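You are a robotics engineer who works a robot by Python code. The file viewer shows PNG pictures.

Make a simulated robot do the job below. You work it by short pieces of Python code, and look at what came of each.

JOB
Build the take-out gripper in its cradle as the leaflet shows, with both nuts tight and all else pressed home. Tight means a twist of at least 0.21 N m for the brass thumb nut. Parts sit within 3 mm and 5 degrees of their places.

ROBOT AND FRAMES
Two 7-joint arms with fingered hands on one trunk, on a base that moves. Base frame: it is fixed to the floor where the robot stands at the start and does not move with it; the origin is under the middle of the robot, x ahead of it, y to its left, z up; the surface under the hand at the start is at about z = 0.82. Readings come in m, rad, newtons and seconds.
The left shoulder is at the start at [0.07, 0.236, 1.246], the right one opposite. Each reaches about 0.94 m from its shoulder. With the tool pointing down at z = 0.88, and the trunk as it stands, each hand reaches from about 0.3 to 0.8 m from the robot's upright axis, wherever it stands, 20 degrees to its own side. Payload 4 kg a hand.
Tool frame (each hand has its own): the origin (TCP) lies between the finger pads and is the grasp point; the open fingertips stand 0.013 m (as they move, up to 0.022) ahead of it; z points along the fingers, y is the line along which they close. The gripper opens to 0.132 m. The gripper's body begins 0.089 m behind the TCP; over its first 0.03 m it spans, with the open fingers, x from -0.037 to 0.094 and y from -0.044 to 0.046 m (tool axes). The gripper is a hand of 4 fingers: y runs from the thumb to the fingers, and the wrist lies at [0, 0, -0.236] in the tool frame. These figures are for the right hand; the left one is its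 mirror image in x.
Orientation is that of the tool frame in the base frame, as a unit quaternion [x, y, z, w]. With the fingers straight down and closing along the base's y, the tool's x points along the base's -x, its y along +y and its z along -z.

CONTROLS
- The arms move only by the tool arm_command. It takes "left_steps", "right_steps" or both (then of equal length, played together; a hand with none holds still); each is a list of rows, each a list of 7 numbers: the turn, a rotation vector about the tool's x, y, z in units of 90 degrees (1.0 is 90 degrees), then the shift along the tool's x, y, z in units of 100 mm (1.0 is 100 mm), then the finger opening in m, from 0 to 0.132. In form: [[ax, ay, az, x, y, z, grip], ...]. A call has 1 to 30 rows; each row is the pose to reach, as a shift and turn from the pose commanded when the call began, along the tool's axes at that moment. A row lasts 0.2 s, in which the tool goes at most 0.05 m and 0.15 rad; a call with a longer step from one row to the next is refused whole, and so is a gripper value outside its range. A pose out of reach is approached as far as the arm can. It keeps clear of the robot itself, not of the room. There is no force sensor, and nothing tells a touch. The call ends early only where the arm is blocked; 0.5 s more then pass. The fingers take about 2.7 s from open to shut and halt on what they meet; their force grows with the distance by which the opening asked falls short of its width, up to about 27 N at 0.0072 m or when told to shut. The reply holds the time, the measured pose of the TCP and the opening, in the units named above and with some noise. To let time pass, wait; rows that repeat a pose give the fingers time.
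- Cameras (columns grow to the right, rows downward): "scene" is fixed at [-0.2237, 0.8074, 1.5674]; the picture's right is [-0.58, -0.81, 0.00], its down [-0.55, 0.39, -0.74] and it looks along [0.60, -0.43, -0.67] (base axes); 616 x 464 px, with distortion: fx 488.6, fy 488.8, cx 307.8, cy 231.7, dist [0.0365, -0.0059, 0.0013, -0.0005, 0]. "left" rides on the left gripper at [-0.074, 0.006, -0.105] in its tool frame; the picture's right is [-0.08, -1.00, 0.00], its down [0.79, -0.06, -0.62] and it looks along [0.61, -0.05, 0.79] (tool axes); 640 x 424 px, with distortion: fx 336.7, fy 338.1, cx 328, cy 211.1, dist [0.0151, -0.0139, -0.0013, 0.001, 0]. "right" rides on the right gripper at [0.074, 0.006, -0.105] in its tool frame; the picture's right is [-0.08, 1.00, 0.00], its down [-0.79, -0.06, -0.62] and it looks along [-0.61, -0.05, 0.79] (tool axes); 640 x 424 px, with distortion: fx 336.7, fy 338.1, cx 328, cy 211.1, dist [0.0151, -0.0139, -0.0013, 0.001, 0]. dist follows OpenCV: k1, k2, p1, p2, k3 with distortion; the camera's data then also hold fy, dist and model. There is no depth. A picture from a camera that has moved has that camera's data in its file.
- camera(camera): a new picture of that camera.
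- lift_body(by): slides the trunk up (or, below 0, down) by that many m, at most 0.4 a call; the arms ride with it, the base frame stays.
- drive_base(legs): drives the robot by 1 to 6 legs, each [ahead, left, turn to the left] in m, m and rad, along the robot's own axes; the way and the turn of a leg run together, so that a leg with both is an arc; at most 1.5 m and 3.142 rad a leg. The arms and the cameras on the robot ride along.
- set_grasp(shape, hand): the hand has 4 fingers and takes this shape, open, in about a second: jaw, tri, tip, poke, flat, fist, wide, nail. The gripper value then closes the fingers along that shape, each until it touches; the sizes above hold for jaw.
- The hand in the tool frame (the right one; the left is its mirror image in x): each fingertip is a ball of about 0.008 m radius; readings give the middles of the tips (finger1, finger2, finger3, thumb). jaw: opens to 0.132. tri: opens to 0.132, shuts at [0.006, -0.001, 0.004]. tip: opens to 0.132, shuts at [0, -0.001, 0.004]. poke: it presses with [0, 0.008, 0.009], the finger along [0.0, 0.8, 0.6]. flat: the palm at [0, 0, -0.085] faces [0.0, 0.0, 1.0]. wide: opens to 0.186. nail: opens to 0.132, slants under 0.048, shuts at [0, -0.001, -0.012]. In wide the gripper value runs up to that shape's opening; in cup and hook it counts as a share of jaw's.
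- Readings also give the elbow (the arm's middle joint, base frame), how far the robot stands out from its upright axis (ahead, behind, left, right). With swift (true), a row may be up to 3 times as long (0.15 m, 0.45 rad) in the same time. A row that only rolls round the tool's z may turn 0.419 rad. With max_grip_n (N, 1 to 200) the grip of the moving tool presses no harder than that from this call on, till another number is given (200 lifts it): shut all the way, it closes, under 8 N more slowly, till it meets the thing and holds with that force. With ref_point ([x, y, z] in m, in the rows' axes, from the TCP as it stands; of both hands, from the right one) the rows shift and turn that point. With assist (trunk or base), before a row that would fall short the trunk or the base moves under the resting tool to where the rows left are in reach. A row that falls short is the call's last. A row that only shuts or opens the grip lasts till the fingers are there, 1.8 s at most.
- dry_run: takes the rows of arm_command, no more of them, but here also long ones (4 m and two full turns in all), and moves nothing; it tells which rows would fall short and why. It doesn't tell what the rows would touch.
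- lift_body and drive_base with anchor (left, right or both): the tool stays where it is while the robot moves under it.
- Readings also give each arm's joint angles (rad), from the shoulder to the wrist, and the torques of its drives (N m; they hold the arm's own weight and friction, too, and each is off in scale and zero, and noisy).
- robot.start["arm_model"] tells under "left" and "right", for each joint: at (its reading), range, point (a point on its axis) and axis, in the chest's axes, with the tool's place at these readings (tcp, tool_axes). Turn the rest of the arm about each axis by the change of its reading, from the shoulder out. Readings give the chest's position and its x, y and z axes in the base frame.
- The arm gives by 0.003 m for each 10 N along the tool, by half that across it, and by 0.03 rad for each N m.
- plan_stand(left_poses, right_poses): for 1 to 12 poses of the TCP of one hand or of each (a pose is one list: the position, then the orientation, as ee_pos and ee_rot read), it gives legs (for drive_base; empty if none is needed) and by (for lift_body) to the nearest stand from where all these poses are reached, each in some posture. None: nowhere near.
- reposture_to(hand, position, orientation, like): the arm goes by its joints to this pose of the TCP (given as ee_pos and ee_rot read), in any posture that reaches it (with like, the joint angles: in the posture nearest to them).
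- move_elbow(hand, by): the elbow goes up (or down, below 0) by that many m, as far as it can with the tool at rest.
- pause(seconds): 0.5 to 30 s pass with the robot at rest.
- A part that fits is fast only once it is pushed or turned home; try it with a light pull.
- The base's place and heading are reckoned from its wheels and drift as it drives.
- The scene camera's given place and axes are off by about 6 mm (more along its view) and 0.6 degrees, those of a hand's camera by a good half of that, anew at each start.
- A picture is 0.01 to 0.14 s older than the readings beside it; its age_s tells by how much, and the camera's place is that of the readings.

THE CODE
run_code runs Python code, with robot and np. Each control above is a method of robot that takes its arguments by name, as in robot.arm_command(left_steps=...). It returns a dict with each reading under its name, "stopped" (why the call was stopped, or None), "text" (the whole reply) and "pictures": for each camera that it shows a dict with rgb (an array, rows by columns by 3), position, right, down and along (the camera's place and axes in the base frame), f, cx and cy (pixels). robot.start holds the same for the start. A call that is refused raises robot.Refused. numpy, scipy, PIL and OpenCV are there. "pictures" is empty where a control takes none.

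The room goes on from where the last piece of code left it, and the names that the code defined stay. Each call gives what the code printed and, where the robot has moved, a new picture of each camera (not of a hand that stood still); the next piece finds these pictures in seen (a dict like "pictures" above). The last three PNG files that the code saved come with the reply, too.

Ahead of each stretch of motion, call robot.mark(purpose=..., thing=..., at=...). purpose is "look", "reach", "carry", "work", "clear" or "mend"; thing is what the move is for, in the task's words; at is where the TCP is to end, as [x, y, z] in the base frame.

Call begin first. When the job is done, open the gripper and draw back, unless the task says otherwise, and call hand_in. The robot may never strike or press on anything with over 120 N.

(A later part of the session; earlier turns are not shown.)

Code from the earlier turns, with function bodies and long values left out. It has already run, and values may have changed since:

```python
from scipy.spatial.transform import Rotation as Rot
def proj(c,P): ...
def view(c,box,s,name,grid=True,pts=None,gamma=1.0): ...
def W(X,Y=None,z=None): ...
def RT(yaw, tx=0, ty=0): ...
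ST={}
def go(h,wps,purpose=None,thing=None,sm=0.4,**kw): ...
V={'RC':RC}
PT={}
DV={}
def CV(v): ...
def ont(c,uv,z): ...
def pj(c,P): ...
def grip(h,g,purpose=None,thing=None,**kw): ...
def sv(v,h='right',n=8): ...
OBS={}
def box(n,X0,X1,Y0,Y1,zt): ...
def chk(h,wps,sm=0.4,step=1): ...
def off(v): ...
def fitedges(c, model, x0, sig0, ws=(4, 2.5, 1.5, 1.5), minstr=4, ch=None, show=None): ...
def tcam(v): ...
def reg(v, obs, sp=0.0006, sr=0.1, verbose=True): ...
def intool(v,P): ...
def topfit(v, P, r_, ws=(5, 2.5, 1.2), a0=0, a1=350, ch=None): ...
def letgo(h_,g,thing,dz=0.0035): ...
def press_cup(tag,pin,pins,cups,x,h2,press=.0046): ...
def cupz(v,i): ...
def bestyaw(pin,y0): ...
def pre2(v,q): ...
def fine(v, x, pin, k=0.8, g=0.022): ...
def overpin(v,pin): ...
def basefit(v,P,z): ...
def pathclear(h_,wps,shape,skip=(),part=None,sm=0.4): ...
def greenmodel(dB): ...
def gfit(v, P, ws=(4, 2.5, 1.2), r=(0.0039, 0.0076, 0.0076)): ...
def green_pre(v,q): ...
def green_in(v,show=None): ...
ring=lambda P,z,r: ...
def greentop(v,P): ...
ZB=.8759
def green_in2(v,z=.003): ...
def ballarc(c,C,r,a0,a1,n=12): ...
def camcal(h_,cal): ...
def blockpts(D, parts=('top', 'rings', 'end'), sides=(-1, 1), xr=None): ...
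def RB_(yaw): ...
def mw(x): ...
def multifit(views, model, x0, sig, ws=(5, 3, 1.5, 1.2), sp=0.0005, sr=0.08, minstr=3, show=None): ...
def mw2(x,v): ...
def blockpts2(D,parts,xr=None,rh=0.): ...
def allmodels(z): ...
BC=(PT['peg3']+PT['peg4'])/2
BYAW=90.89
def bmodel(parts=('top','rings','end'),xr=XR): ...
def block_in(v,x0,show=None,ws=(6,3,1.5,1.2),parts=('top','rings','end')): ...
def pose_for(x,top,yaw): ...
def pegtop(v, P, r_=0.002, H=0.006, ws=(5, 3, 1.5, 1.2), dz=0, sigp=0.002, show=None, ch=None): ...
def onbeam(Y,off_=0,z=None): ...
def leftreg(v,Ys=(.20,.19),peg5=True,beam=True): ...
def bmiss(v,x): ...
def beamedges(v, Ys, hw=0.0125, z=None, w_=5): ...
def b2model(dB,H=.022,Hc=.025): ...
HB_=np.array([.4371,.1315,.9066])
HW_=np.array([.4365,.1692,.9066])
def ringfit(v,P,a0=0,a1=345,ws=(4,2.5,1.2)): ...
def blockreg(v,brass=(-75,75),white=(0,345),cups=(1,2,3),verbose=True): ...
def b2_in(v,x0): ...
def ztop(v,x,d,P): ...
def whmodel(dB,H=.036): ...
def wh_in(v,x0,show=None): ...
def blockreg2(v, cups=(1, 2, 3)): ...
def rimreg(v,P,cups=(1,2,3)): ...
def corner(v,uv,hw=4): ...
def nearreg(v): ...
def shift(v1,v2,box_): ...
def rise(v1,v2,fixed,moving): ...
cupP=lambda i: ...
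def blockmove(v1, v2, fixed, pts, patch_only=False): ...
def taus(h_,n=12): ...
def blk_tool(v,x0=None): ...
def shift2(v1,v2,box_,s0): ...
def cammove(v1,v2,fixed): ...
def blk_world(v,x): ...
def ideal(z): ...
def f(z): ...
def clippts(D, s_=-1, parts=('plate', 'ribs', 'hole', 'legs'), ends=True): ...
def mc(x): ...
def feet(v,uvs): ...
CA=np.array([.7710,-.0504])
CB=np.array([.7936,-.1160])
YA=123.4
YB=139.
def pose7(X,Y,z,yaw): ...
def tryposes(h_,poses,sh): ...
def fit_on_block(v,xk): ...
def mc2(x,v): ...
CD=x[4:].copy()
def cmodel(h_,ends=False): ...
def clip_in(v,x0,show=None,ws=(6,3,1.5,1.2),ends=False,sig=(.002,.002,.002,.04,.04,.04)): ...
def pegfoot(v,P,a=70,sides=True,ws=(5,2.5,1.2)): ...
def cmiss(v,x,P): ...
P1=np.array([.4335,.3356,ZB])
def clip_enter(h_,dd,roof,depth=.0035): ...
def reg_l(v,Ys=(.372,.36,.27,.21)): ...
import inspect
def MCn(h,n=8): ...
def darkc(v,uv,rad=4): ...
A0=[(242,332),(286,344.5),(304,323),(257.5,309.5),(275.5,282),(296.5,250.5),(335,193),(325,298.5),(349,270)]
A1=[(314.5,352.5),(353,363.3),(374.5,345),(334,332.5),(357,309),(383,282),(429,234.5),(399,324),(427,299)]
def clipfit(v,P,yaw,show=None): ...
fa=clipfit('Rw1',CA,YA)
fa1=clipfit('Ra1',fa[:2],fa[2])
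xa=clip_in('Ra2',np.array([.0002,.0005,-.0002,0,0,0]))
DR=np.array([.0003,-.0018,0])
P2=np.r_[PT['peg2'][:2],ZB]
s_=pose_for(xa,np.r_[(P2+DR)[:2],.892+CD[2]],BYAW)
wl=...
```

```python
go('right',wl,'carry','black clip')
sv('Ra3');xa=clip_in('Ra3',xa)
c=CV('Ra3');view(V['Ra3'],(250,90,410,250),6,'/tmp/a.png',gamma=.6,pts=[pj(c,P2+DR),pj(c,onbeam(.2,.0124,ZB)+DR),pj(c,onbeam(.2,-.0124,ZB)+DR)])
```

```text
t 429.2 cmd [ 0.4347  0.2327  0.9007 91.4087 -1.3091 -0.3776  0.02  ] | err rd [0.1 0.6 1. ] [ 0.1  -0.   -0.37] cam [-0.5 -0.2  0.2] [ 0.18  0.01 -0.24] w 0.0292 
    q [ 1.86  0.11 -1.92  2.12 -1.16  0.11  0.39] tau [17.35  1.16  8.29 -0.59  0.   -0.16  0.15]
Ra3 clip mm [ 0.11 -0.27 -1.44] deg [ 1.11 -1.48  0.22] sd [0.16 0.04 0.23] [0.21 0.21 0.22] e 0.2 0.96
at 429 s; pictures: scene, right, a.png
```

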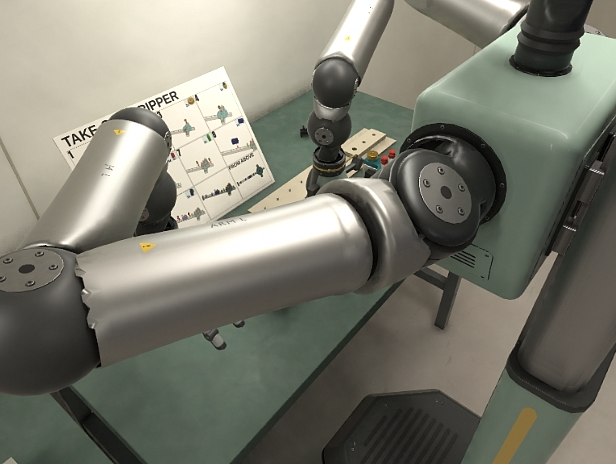

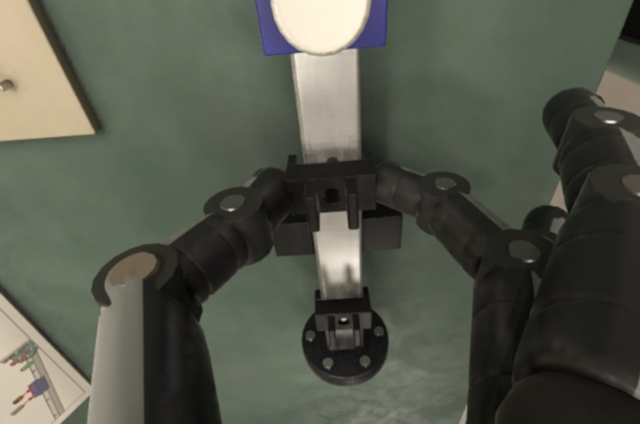

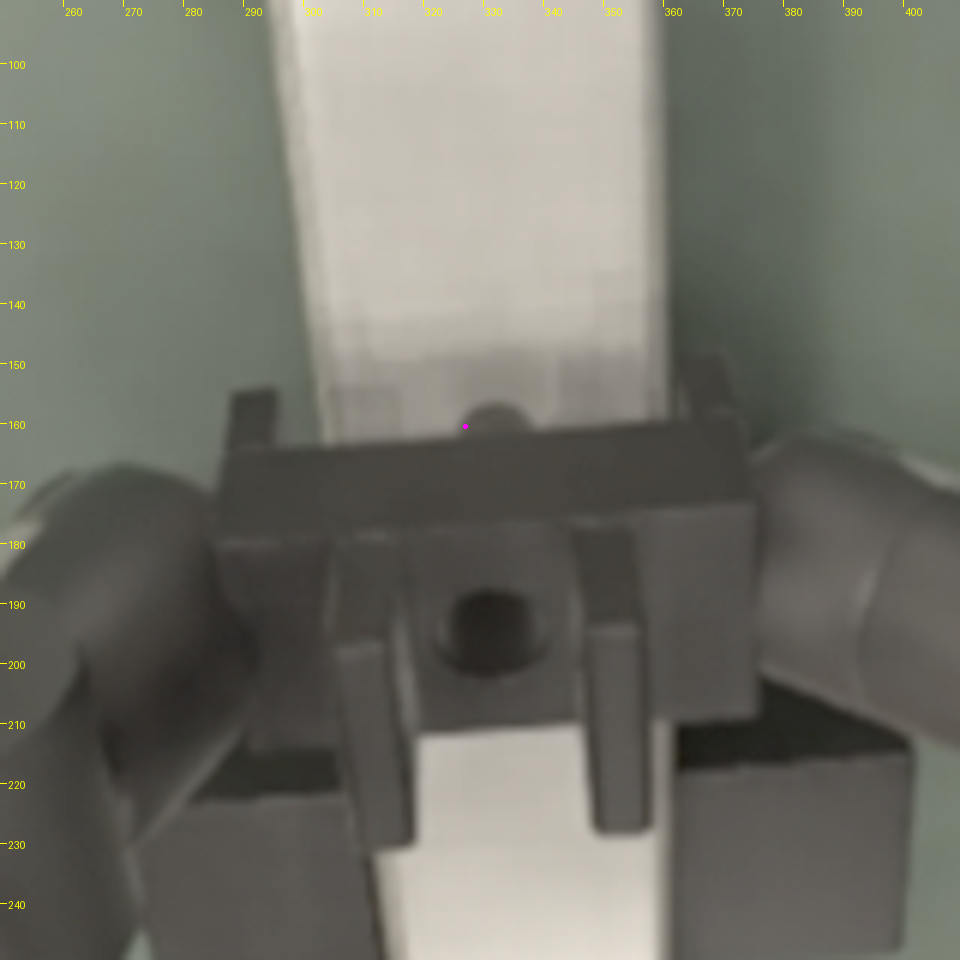

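```python
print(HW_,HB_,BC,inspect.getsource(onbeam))
v='Ra3';DV[v]=np.r_[W([-.0023,.0013,0])*[1,1,0],0,0,0]
c=CV(v);print(pj(c,P2))
DV[v]=np.r_[W([-.0023,.0025,0])*[1,1,0],0,0,0]
pf=pegfoot(v,P2,a=50,sides=False,ws=(3,2,1.2));print(pf)
beamedges(v,(.195,.205,.215,.225,.275,.29,.31))
print(topfit(v,np.r_[HW_[:2],.943],.008,a0=100,a1=260))
def clipon(v,P,show=None,s_=1):
    c=dict(CV(v));c['rgb']=(255*(V[v]['rgb']/255.)**.6).astype(np.uint8);Pp,Tt=clippts(CD,s_)
    def m(x):
        R_=RT(x[2],0,0);return W(x[0],x[1],x[3]+CD[2])+R_.apply(Pp),R_.apply(Tt)
    x,sd,e,ok=fitedges(c,m,[P[0],P[1],BYAW,ZB+.0004],[.003,.003,1,.0002],ws=(4,2,1.2),minstr=3,show=show);print(v,x.round(4),sd.round(4),round(e,2),round(ok,2));return x,pj(c,[x[0],x[1],x[3]+CD[2]])
print(clipon(v,P1,show='/tmp/a.png'))
```

```text
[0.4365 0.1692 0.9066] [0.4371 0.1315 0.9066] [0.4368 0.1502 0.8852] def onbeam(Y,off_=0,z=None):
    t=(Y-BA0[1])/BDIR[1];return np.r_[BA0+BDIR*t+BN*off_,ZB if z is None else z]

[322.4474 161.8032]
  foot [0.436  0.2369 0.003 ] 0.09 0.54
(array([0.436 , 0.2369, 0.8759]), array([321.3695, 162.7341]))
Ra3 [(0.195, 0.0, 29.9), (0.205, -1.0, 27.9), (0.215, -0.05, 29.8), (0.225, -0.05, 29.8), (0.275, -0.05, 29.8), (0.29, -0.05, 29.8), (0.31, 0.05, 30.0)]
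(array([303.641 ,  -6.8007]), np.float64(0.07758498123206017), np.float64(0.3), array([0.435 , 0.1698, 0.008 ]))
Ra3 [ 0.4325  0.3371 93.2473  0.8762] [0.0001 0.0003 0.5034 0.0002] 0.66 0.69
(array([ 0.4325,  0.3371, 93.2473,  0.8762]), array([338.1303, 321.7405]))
at 429 s; pictures: a.png
```

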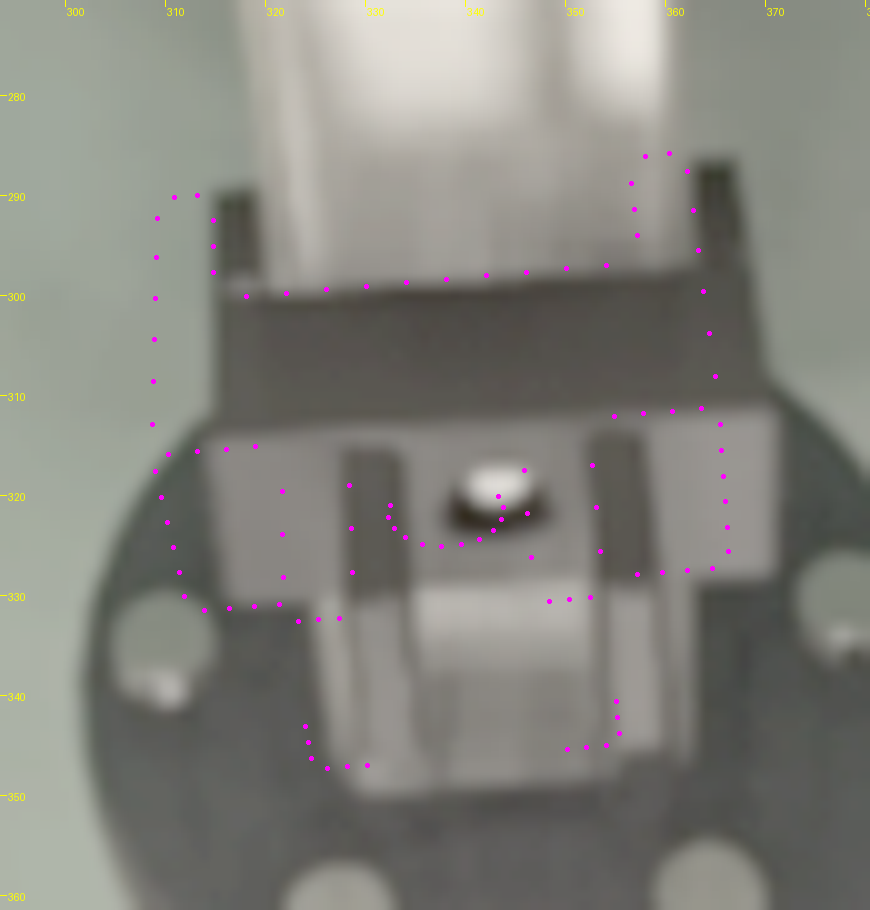

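```python
DV[v]=np.r_[W([.002,.0012,0])*[1,1,0],0,0,0];print(pj(CV(v),P2))
pf=pegfoot(v,P2,a=50,sides=False,ws=(3,2,1.2));print(pf)
be=beamedges(v,(.195,.205,.215,.225,.275,.29,.31))
tf=topfit(v,np.r_[HW_[:2],.943],.008,a0=100,a1=260,ws=(12,6,3,1.2));print(tf)
co=clipon(v,P1,show='/tmp/a.png');print(co)
```

```text
[332.4091 161.4444]
  foot [0.4356 0.236  0.003 ] 0.03 1.0
(array([0.4356, 0.236 , 0.8759]), array([332.1913, 162.8951]))
Ra3 [(0.195, 0.55, 24.4), (0.205, 0.4, 24.5), (0.215, 0.2, 24.9), (0.225, 0.2, 25.1), (0.275, 0.15, 24.8), (0.29, 0.2, 24.5), (0.31, 0.0, 24.7)]
(array([318.1507,   0.7868]), np.float64(0.28554340484640933), np.float64(0.9333333333333333), array([0.4372, 0.1696, 0.0075]))
Ra3 [ 0.4338  0.3358 90.3237  0.8761] [0.0001 0.0003 0.3838 0.0002] 0.33 0.96
(array([ 0.4338,  0.3358, 90.3237,  0.8761]), array([343.1166, 321.4832]))
at 429 s; pictures: a.png
```

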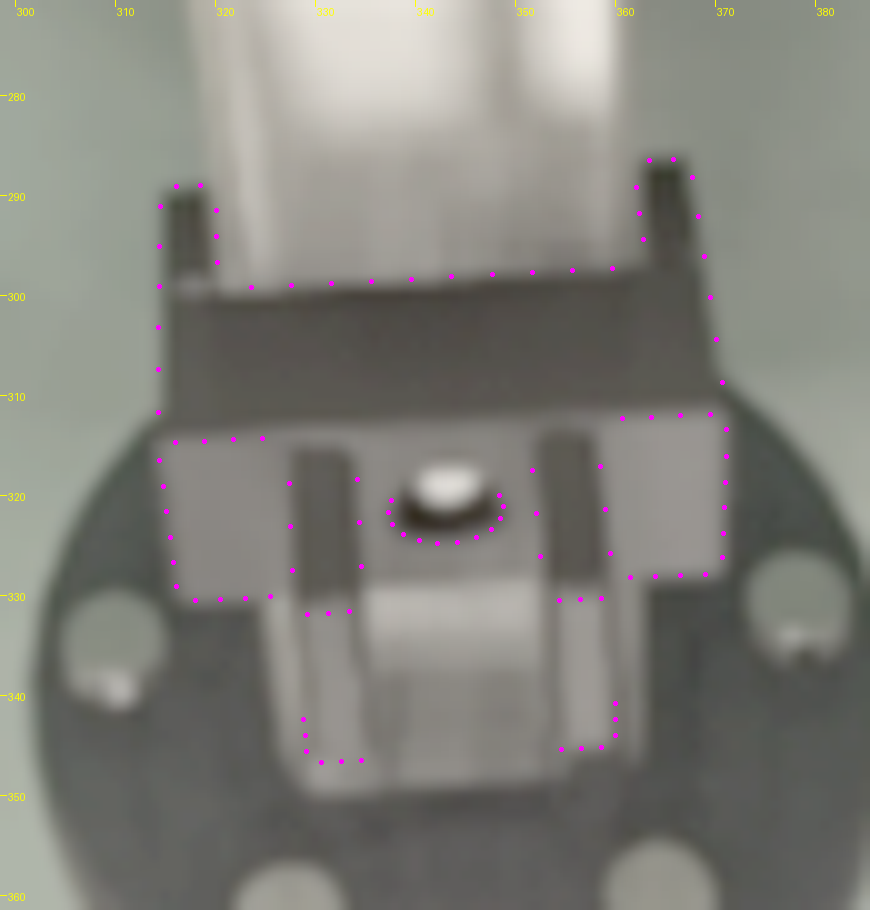

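```python
obs=[(P2,pf[1],.25),(np.array([.4338,.3354,ZB+.0003+CD[2]]),co[1],.5),(np.r_[HW_[:2],.943],tf[0],3.)]
for Y,a in be:
    obs.append((onbeam(Y,0,ZB-.001),pj(CV(v),onbeam(Y,(a[0][0]+a[1][0])/2,ZB-.001)),1.0))
ob2=[(o[0],o[1],o[2]) for o in obs]
# beam points only constrain across the beam: iterate on their along-beam place
for it in range(3):
    reg(v,ob2,sp=.002,sr=.12,verbose=it==2)
    ob2=obs[:3]+[(onbeam(ont(CV(v),o[1],ZB-.001)[1],0,ZB-.001),o[1],o[2]) for o in obs[3:]]
off(v);dd,roof=cmiss(v,xa,P2)
Pa=ont(CV(v),pf[1],ZB);print(Pa)
xa2=clip_in(v,xa,ends=False,show='/tmp/a.png')
```

```text
Ra3 dv [ 1.59  1.01 -0.01] [ 0.02 -0.03 -0.07] res [[-0.1, -0.1], [-0.0, 0.3], [2.7, 1.5], [0.9, 0.2], [0.5, 0.2], [-0.0, 0.2], [-0.0, 0.1], [0.0, 0.0], [0.1, 0.0], [-0.2, 0.0]]
true-cmd [1.62 0.76 0.58] [ 0.07  0.03 -0.29]
roof [0.4366 0.2336 0.8921] miss mm [ -1.08   1.74 -16.24] yaw,tx,ty [ 0.36 -0.2   0.84]
delta [-1.11  1.87 -0.  ] [-0.37  0.19 -0.83]
[0.4354 0.2354 0.8759]
Ra3 clip mm [ 0.12 -0.28 -1.46] deg [ 1.14 -1.46  0.25] sd [0.16 0.04 0.23] [0.21 0.2  0.22] e 0.21 0.96
at 429 s; pictures: a.png
```

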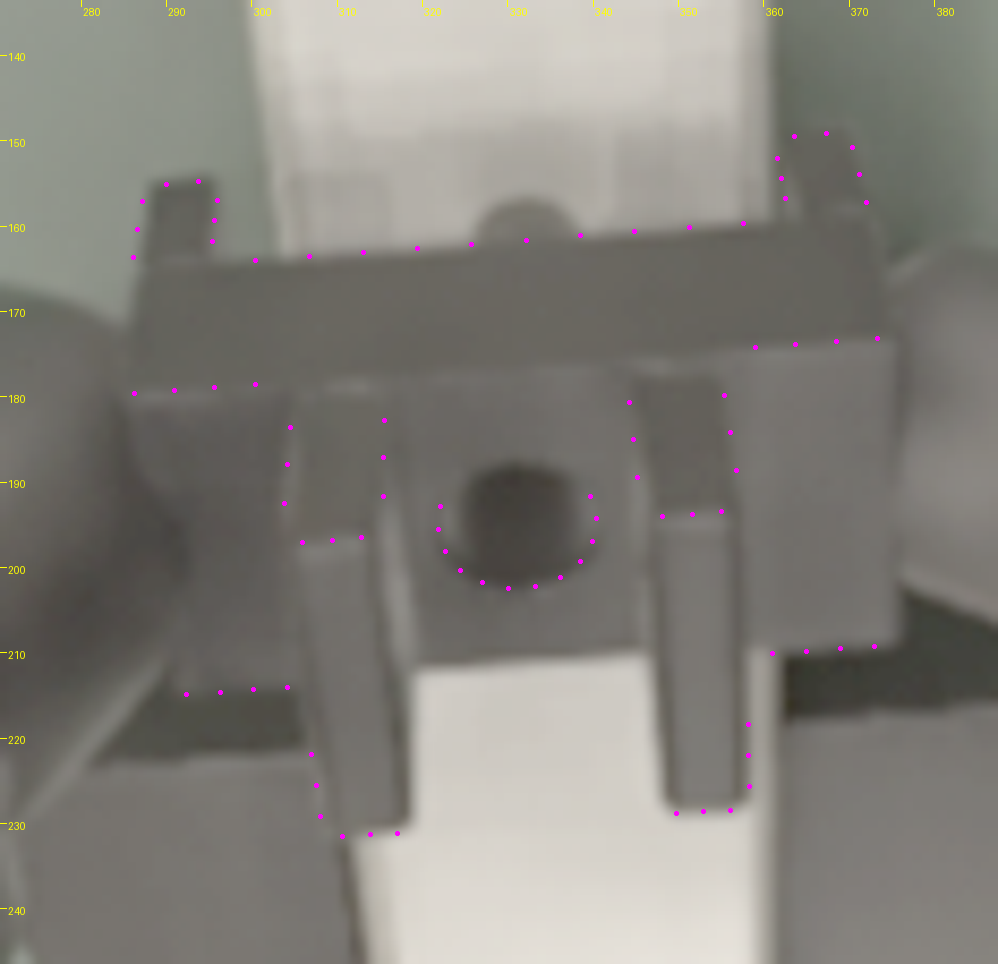

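```python
def regA(v,P,Ys,DV0,extra=None,a=50):
    DV[v]=DV0.copy();pf=pegfoot(v,P,a=a,sides=False,ws=(3,2,1.2));be=beamedges(v,Ys)
    obs=[(P,pf[1],.25)]+(extra(v) if extra else []);n0=len(obs)
    for Y,a_ in be:
        if abs(a_[1][0]-a_[0][0]-.0247)<.0006: obs.append((onbeam(Y,0,ZB-.001),pj(CV(v),onbeam(Y,(a_[0][0]+a_[1][0])/2,ZB-.001)),1.0))
    ob2=list(obs)
    for it in range(3):
        reg(v,ob2,sp=.002,sr=.12,verbose=it==2)
        ob2=obs[:n0]+[(onbeam(ont(CV(v),o[1],ZB-.001)[1],0,ZB-.001),o[1],o[2]) for o in obs[n0:]]
    return off(v)
ex2=lambda v:[(np.array([.4338,.3354,ZB+.0003+CD[2]]),clipon(v,P1)[1],.5)]
go('right',[dict(dX=-.0011,dY=.0017,dz=-.005,dyaw=-.3,dtx=.15,dty=-.5,v=.03)],'carry','black clip',sm=.3)
sv('Ra4');xa=clip_in('Ra4',xa);regA('Ra4',P2,(.195,.205,.215,.275,.29,.31),DV['Ra3'],ex2,a=40);dd,roof=cmiss('Ra4',xa,P2)
view(V['Ra4'],(270,125,390,245),9,'/tmp/a.png',gamma=.6)
```

```text
t 430.3 cmd [ 0.4336  0.2344  0.8957 91.1087 -1.1591 -0.8776  0.02  ] | err rd [0.5 1.1 2. ] [ 0.4   0.06 -0.14] cam [0.7 0.9 0.2] [ 0.35  0.04 -0.27] w 0.0292 
    q [ 1.86  0.09 -1.92  2.11 -1.16  0.1   0.4 ] tau [17.65  0.98  8.14 -0.16  0.01 -0.32  0.19]
Ra4 clip mm [ 0.19 -0.27 -1.56] deg [ 0.92 -1.55  0.19] sd [0.15 0.04 0.22] [0.21 0.19 0.21] e 0.19 0.95
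  foot [0.4358 0.2362 0.003 ] 0.01 1.0
Ra4 [(0.195, 0.85, 24.2), (0.205, 0.6, 24.7), (0.215, 0.5, 24.9), (0.275, 0.65, 25.2), (0.29, 0.6, 24.7), (0.31, 0.55, 24.8)]
Ra4 [ 0.4342  0.3364 90.7196  0.8765] [0.0001 0.0003 0.3755 0.0002] 0.34 0.93
Ra4 dv [ 1.34  0.49 -0.72] [ 0.01  0.   -0.03] res [[-0.2, -0.1], [-0.0, 0.1], [1.4, 0.2], [0.6, 0.2], [0.3, 0.2], [0.4, 0.0], [0.3, -0.0], [0.2, -0.0]]
true-cmd [2.   1.13 0.39] [ 0.34  0.05 -0.19]
roof [0.4358 0.2355 0.8871] miss mm [ -0.35  -0.21 -11.16] yaw,tx,ty [ 0.36 -0.23  0.49]
delta [-0.39 -0.13 -0.  ] [-0.37  0.22 -0.49]
at 430 s; pictures: scene, right, a.png
```

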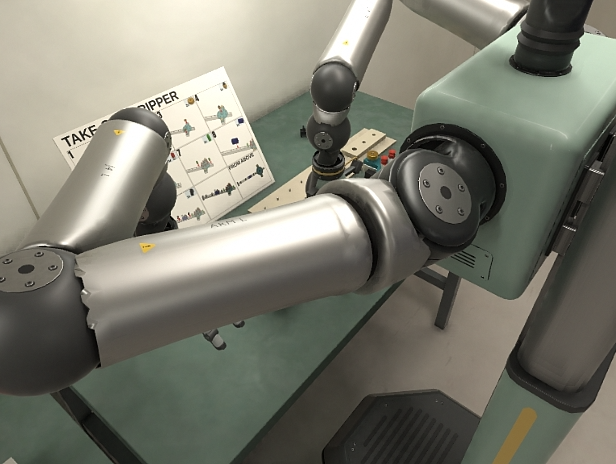

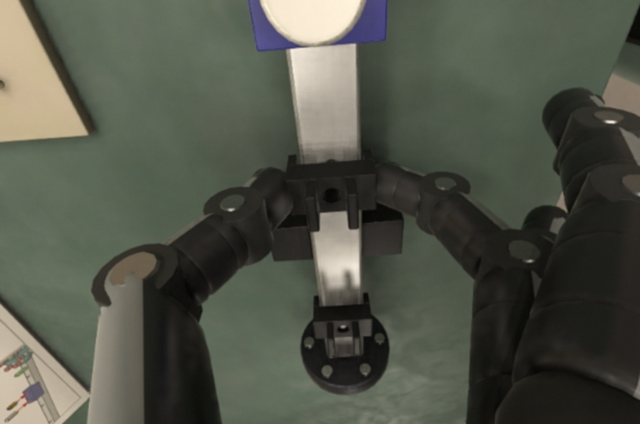

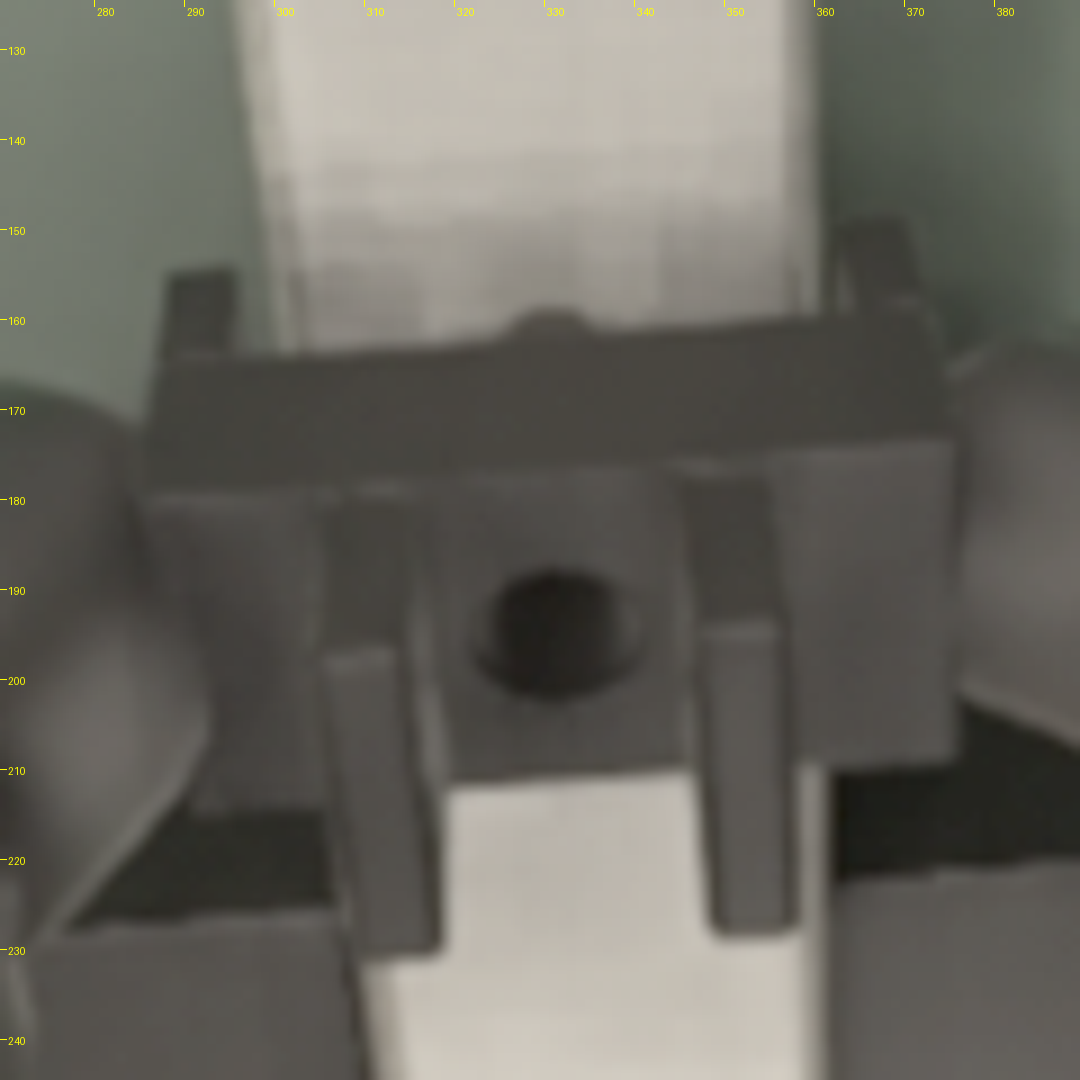

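```python
go('right',[dict(dX=-.0004,dY=-.0001,dz=-.001,v=.02,T=.15),dict(dz=-.0065,v=.025)],'carry','black clip',sm=.3)
sv('Ra5');xa5=clip_in('Ra5',xa);DV['Ra5']=DV['Ra4'].copy();off('Ra5');cmiss('Ra5',xa5,P2)
view(V['Ra5'],(270,125,390,245),9,'/tmp/a.png',gamma=.6)
```

```text
t 431.3 cmd [ 0.4332  0.2343  0.8882 91.1087 -1.1591 -0.8776  0.02  ] | err rd [-0.5  1.2  0.8] [ 0.31  0.06 -0.13] cam [-0.2  0.4  1. ] [ 0.41  0.03 -0.21] w 0.0292 
    q [ 1.84  0.09 -1.94  2.11 -1.15  0.08  0.4 ] tau [17.51  0.84  7.54 -0.48  0.14 -0.11  0.12]
Ra5 clip mm [-0.05 -0.06 -1.16] deg [ 1.81 -1.45  0.95] sd [0.16 0.04 0.23] [0.22 0.2  0.21] e 0.21 0.95
true-cmd [1.05 0.91 0.17] [ 0.33  0.04 -0.17]
roof [0.4344 0.2354 0.879 ] miss mm [ 1.05 -0.1  -3.06] yaw,tx,ty [-0.4   0.66  0.44]
delta [ 1.16 -0.03  0.  ] [ 0.4  -0.65 -0.45]
at 431 s; pictures: scene, right, a.png
```

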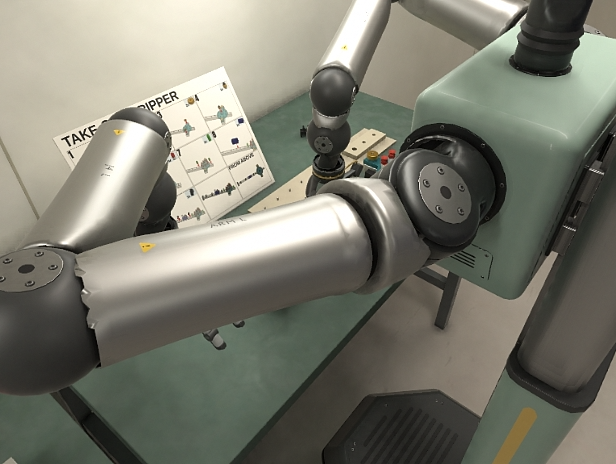

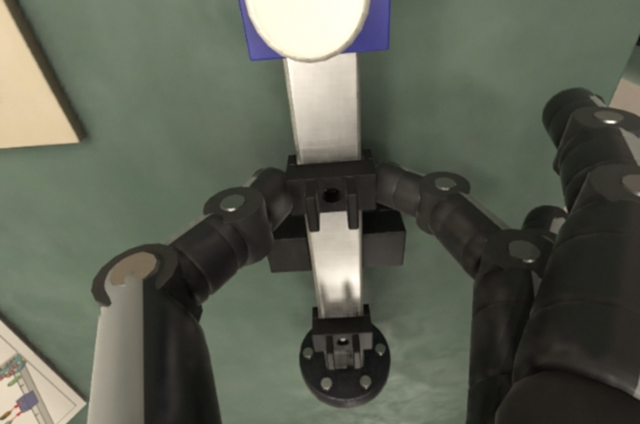

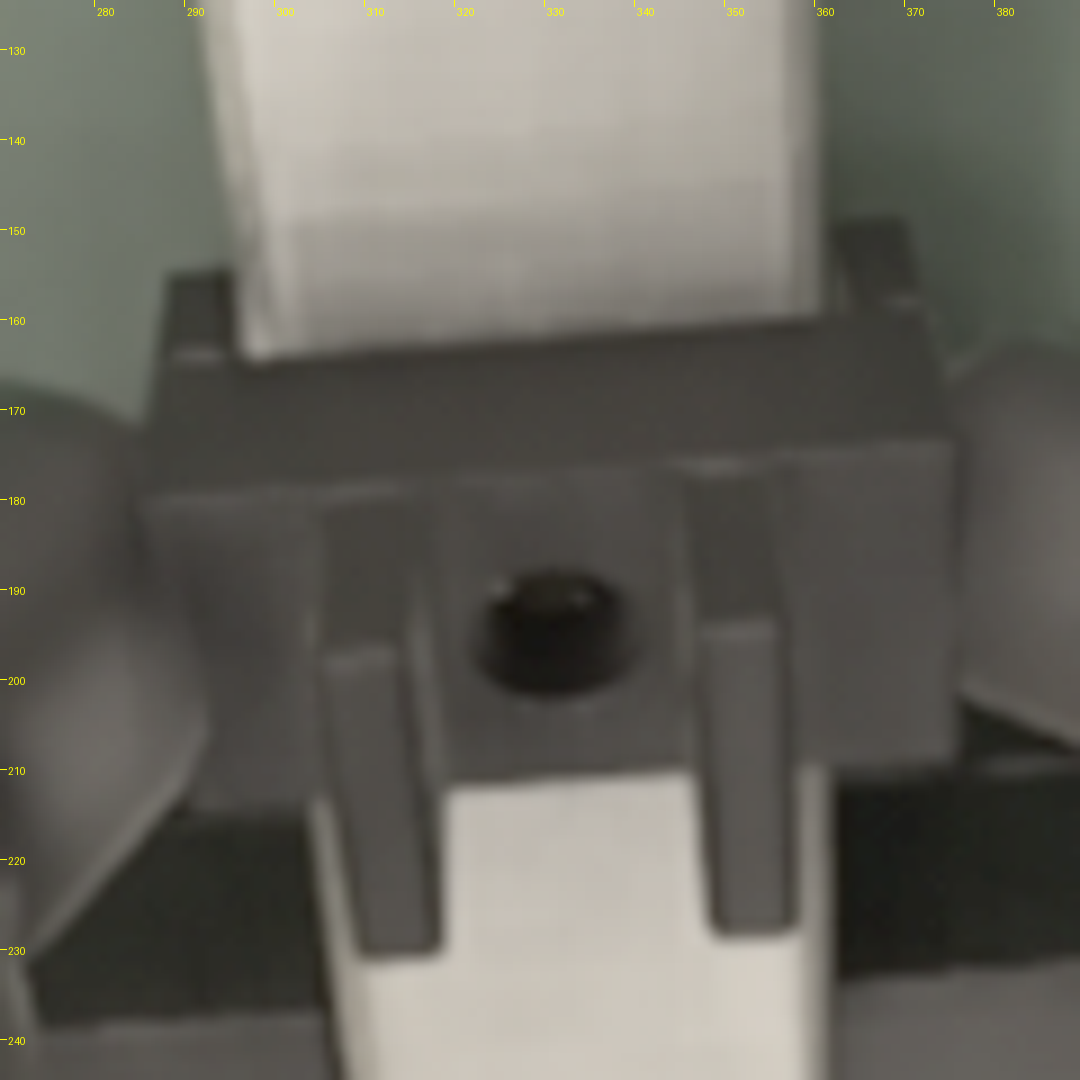

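```python
go('right',[dict(dz=-.0105,dX=.0002,v=.025)],'work','black clip',sm=.3)
sv('Ra6');xa6=clip_in('Ra6',xa);DV['Ra6']=DV['Ra4'].copy();off('Ra6');cmiss('Ra6',xa6,P2)
def holeview(v,x_,name):
    ct=tcam(v);Rb=Rot.from_rotvec(x_[3:])
    pts=np.array([proj(ct,(x_[:3]+Rb.apply([0,0,zz]))[None])[0] for zz in (0,.001,.002,.003)])
    view(V[v],(pts[0,0]-18,pts[0,1]-18,pts[0,0]+18,pts[0,1]+18),24,name,gamma=.55,pts=pts)
holeview('Ra6',xa6,'/tmp/a.png')
```

```text
t 432.5 cmd [ 0.4334  0.2343  0.8777 91.1087 -1.1591 -0.8776  0.02  ] | err rd [-0.1  1.5  5.6] [ 0.31  0.29 -0.24] cam [-0.2  1.2  5.7] [ 0.32  0.26 -0.22] w 0.0291 
    q [ 1.83  0.08 -1.95  2.1  -1.15  0.07  0.39] tau [14.22  0.09  5.58  0.14  0.79 -0.55  0.13]
Ra6 clip mm [ 0.34  0.49 -3.29] deg [ 1.58 -2.64  0.41] sd [0.15 0.04 0.22] [0.23 0.22 0.24] e 0.23 0.96
true-cmd [1.28 1.48 4.92] [ 0.28  0.27 -0.22]
roof [0.4344 0.2358 0.8753] miss mm [ 1.13 -0.52  0.55] yaw,tx,ty [0.08 0.64 1.57]
delta [ 1.22 -0.32 -0.01] [-0.09 -0.64 -1.57]
at 432 s; pictures: scene, right, a.png
```

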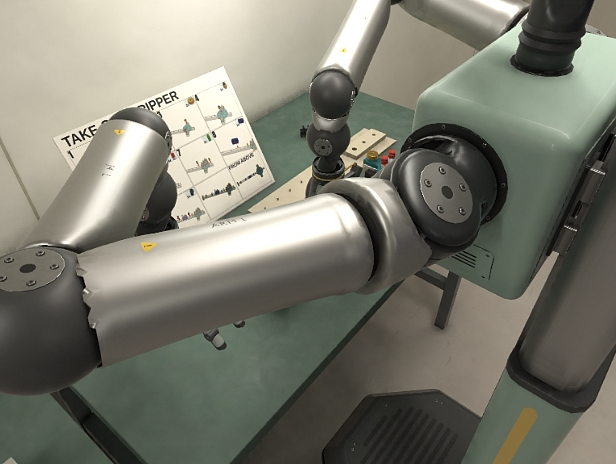

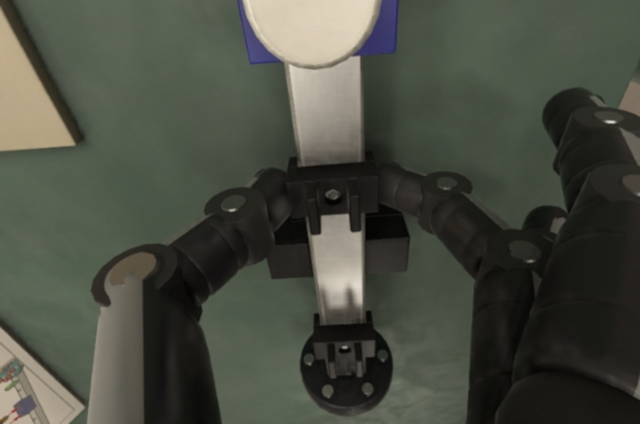

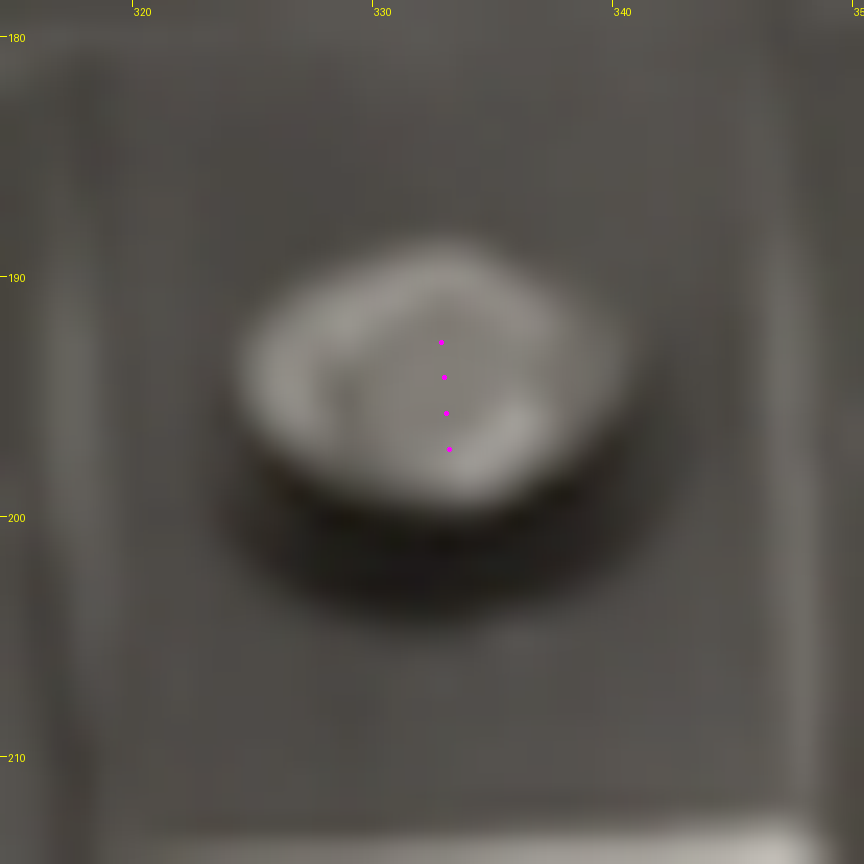

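```python
go('right',[dict(dz=.0088,v=.025)],'work','black clip',sm=.3)
sv('Ra7');xa7=clip_in('Ra7',xa);DV['Ra7']=DV['Ra4'].copy();off('Ra7');cmiss('Ra7',xa7,P2)
holeview('Ra7',xa7,'/tmp/a.png')
```

```text
t 433.5 cmd [ 0.4334  0.2343  0.8865 91.1087 -1.1591 -0.8776  0.02  ] | err rd [-0.6  0.8  0. ] [ 0.4  -0.03 -0.21] cam [ 0.2  1.5 -1.1] [ 0.34 -0.19 -0.22] w 0.0292 
    q [ 1.83  0.09 -1.94  2.1  -1.15  0.08  0.39] tau [18.55  1.49  9.19 -0.42  0.03 -0.58  0.13]
Ra7 clip mm [ 0.26  0.46 -1.22] deg [ 1.74 -2.77  0.44] sd [0.16 0.04 0.23] [0.26 0.21 0.26] e 0.23 0.95
true-cmd [ 1.2   1.23 -1.29] [ 0.34 -0.11 -0.21]
roof [0.4342 0.2356 0.8759] miss mm [ 1.26 -0.34  0.03] yaw,tx,ty [0.1  0.41 1.72]
delta [ 1.33 -0.06 -0.  ] [-0.12 -0.42 -1.72]
at 433 s; pictures: scene, a.png
```

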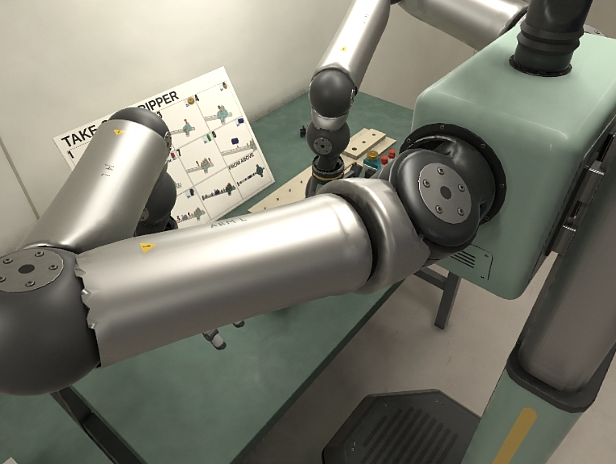

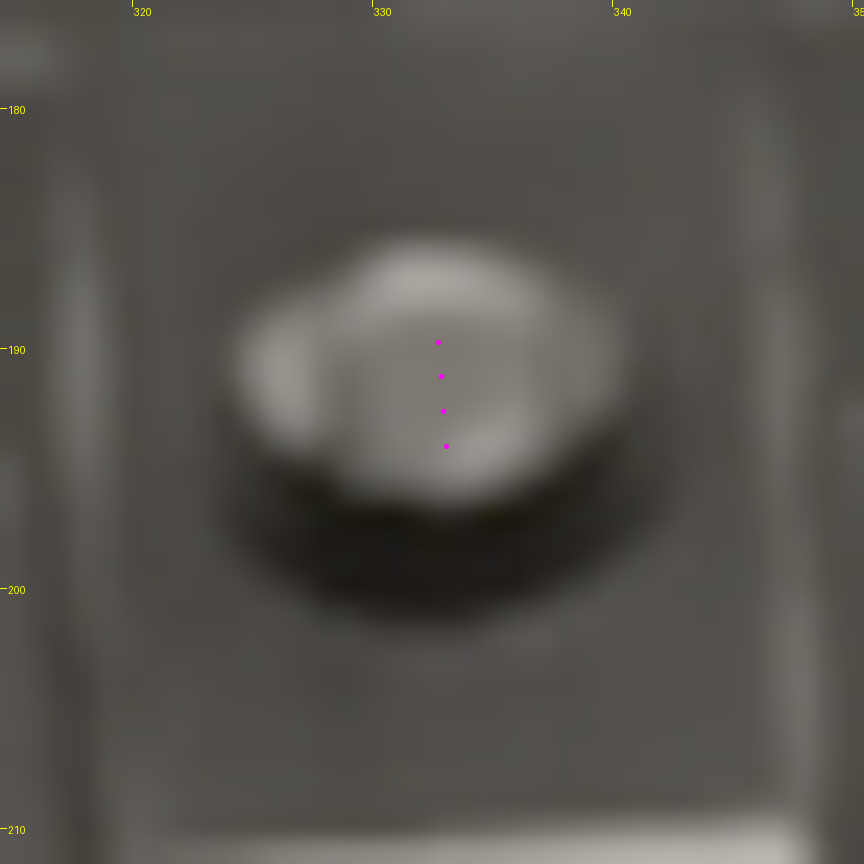

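```python
view(V['Ra7'],(270,125,390,245),9,'/tmp/a.png',gamma=.6)
print(CB,YB)
fb=None
OBS['clip2']=('b',.418,.453,.227,.244,.8985);OBS['clip1']=('b',.416,.451,.327,.344,.8985)
s0=ST['right'].copy();ST['right'][6]=.044
wl=[dict(dz=.04,v=.14),dict(X=.46,Y=.23,z=.968,tx=0,ty=0),dict(X=.57,Y=.16,z=.975,yaw=102),dict(X=.74,Y=-.05,z=.95,yaw=129),dict(X=CB[0]-.001,Y=CB[1]-.003,z=.89,yaw=YB,g=.046)]
pathclear('right',wl,'tip',skip=('clip2',));chk('right',wl);ST['right']=s0
```

```text
[ 0.7936 -0.116 ] 139.0
17 7beam . . . . . . . . . . . . . . . .
17 rows: every row is in reach
at 433 s; pictures: scene, a.png
```

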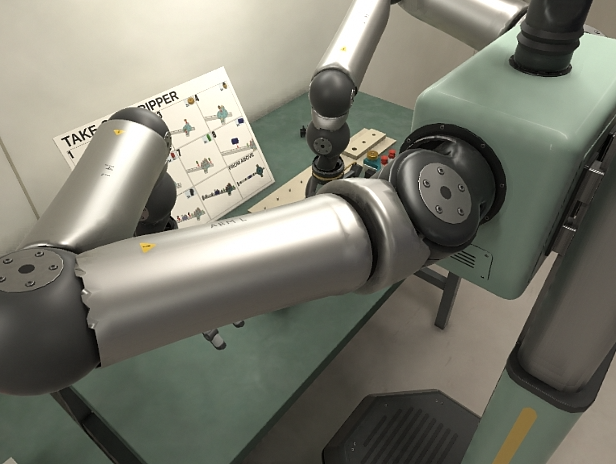

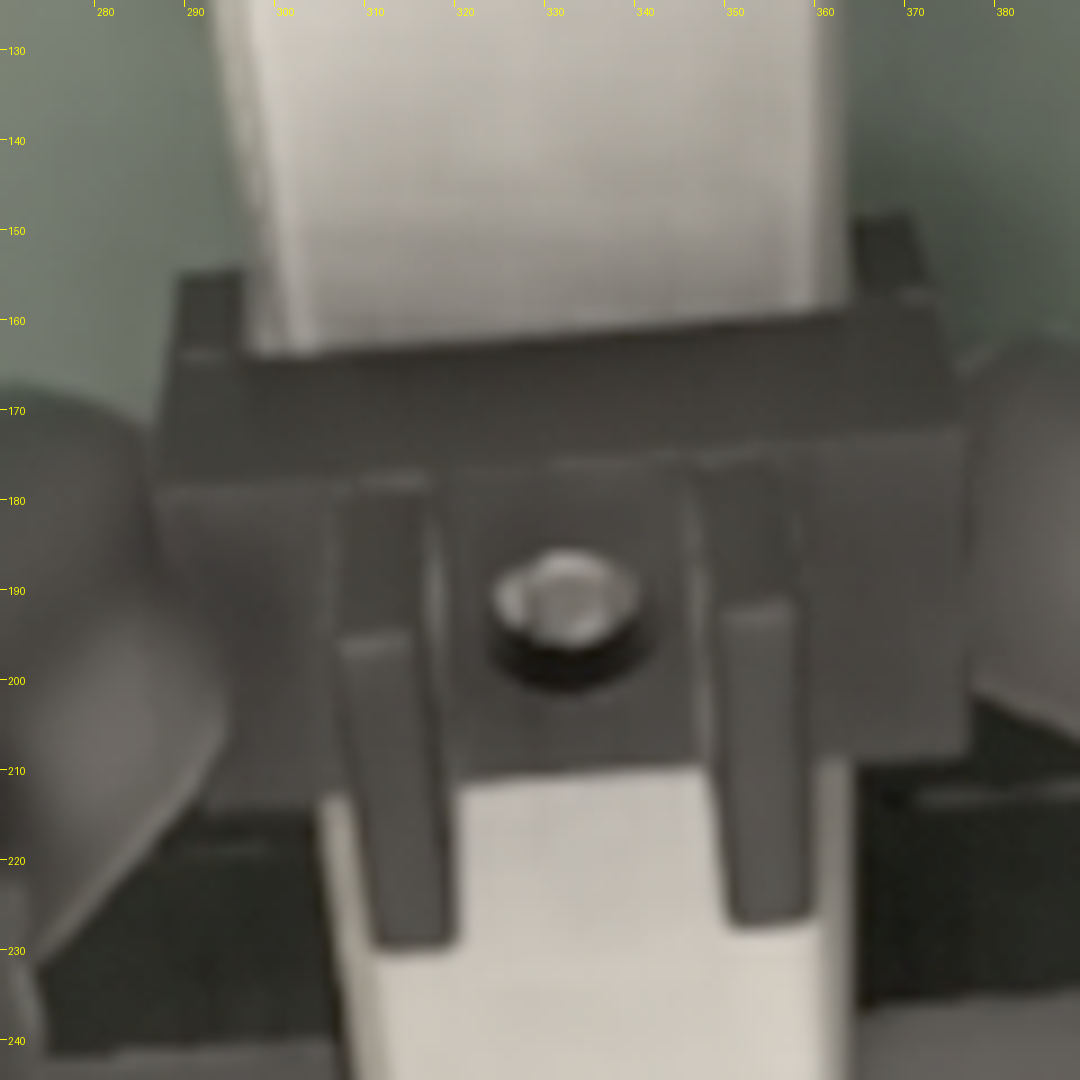

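```python
letgo('right',0.044,'black clip',dz=-.0014)
go('right',wl,'reach','black clip')
sv('Rb0');fb=clipfit('Rb0',CB+DR[:2],YB,show='/tmp/a.png');off('Rb0')
```

```text
t 435.1 cmd [ 0.4334  0.2343  0.8851 91.1087 -1.1591 -0.8776  0.044 ] | err rd [-0.4  2.4  2. ] [ 0.4   0.06 -0.14] cam [0.3 1.5 0.2] [ 0.35  0.09 -0.25] w 0.0442 
    q [ 1.83  0.08 -1.94  2.1  -1.15  0.08  0.39] tau [17.57  1.    8.18 -0.62 -0.11 -0.26  0.1 ]
t 439.1 cmd [  0.7926  -0.119    0.89   139.       0.       0.       0.046 ] | err rd [0.9 1.1 2.3] [-0.02  0.05  0.1 ] cam [ 2.7 -0.1  1.2] [ 0.11  0.04 -0.01] w 0.0449 
    q [ 1.7   0.32 -2.33  0.64 -1.19  0.64 -2.02] tau [24.81 -1.44  3.63 -3.88 -0.23 -0.47  0.1 ]
Rb0 [  0.795   -0.1173 139.2594   0.8221] [0.0001 0.0001 0.1673 0.0004] 0.31 0.98
true-cmd [1.8  0.49 1.77] [0.05 0.05 0.04]
at 439 s; pictures: scene, right, a.png
```

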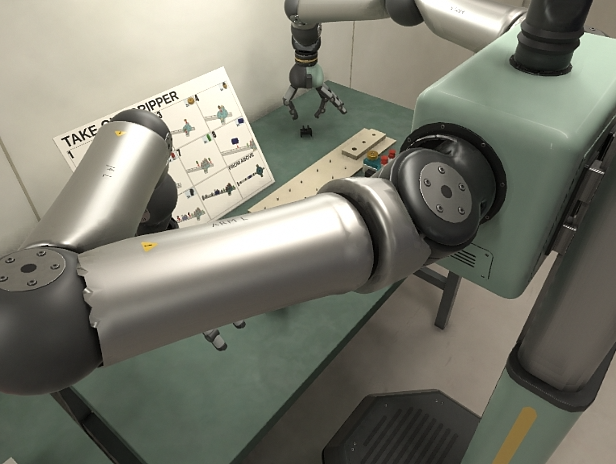

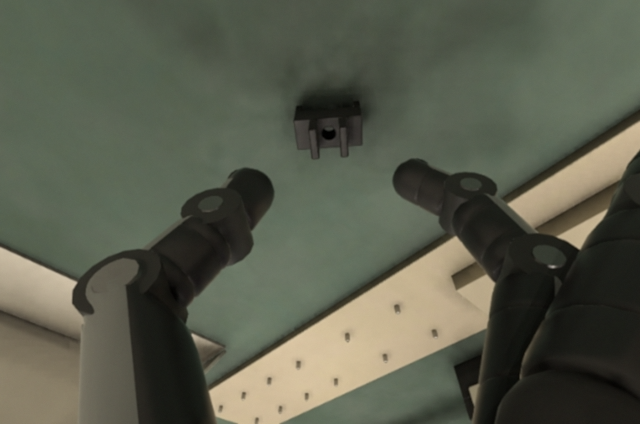

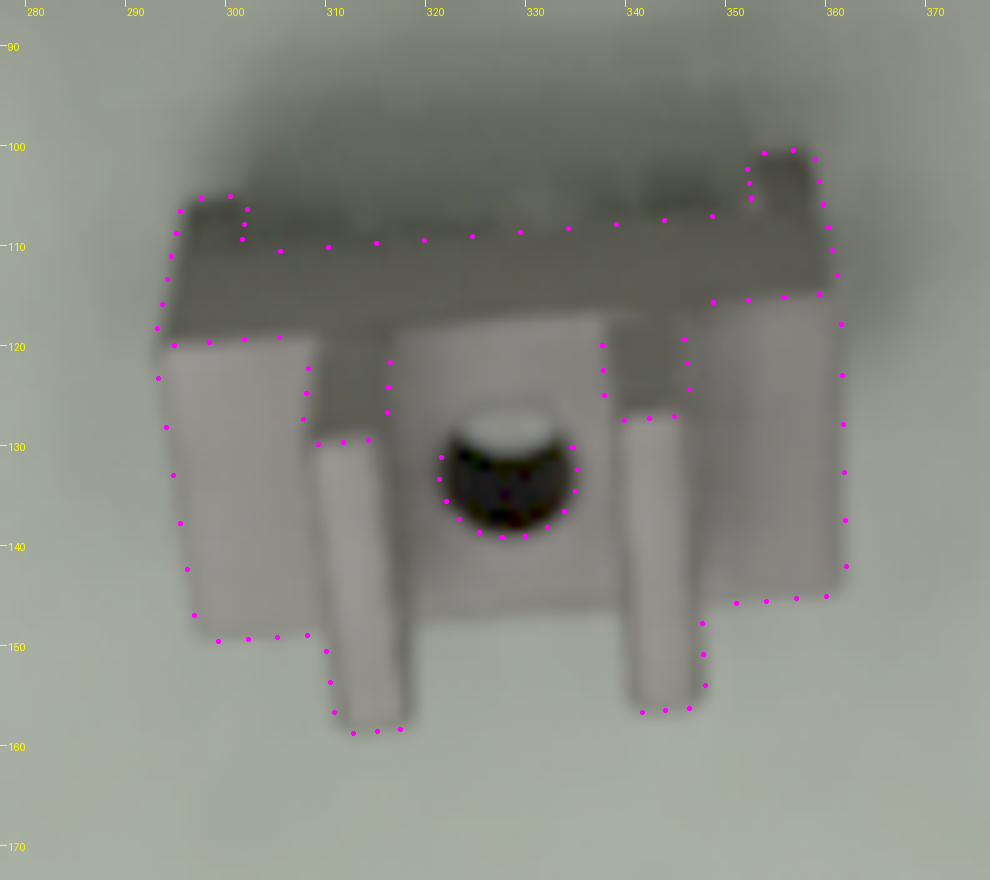

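```python
go('right',[dict(X=.7931,Y=-.1181,z=.865,yaw=139.2,g=.043,v=.13),dict(z=.8368,v=.08)],'reach','black clip')
sv('Rb1');fb1=clipfit('Rb1',fb[:2],fb[2]);print((intool('Rb1',np.r_[fb1[:2],fb1[3]+CD[3]])*1e3).round(2))
```

```text
t 440.9 cmd [  0.7931  -0.1181   0.8368 139.2      0.       0.       0.043 ] | err rd [0.7 0.2 2.3] [ 0.26 -0.    0.  ] cam [ 0.8 -0.1  4. ] [ 0.22  0.01 -0.06] w 0.0434 
    q [ 1.59  0.29 -2.35  0.56 -1.1   0.64 -2.  ] tau [26.56 -1.2   3.71 -4.16 -0.11 -0.39  0.14]
Rb1 [  0.7939  -0.1191 139.0458   0.8207] [0.0001 0.0001 0.1439 0.0002] 0.25 0.96
[0.65 0.78 0.76]
at 441 s; pictures: scene, right
```

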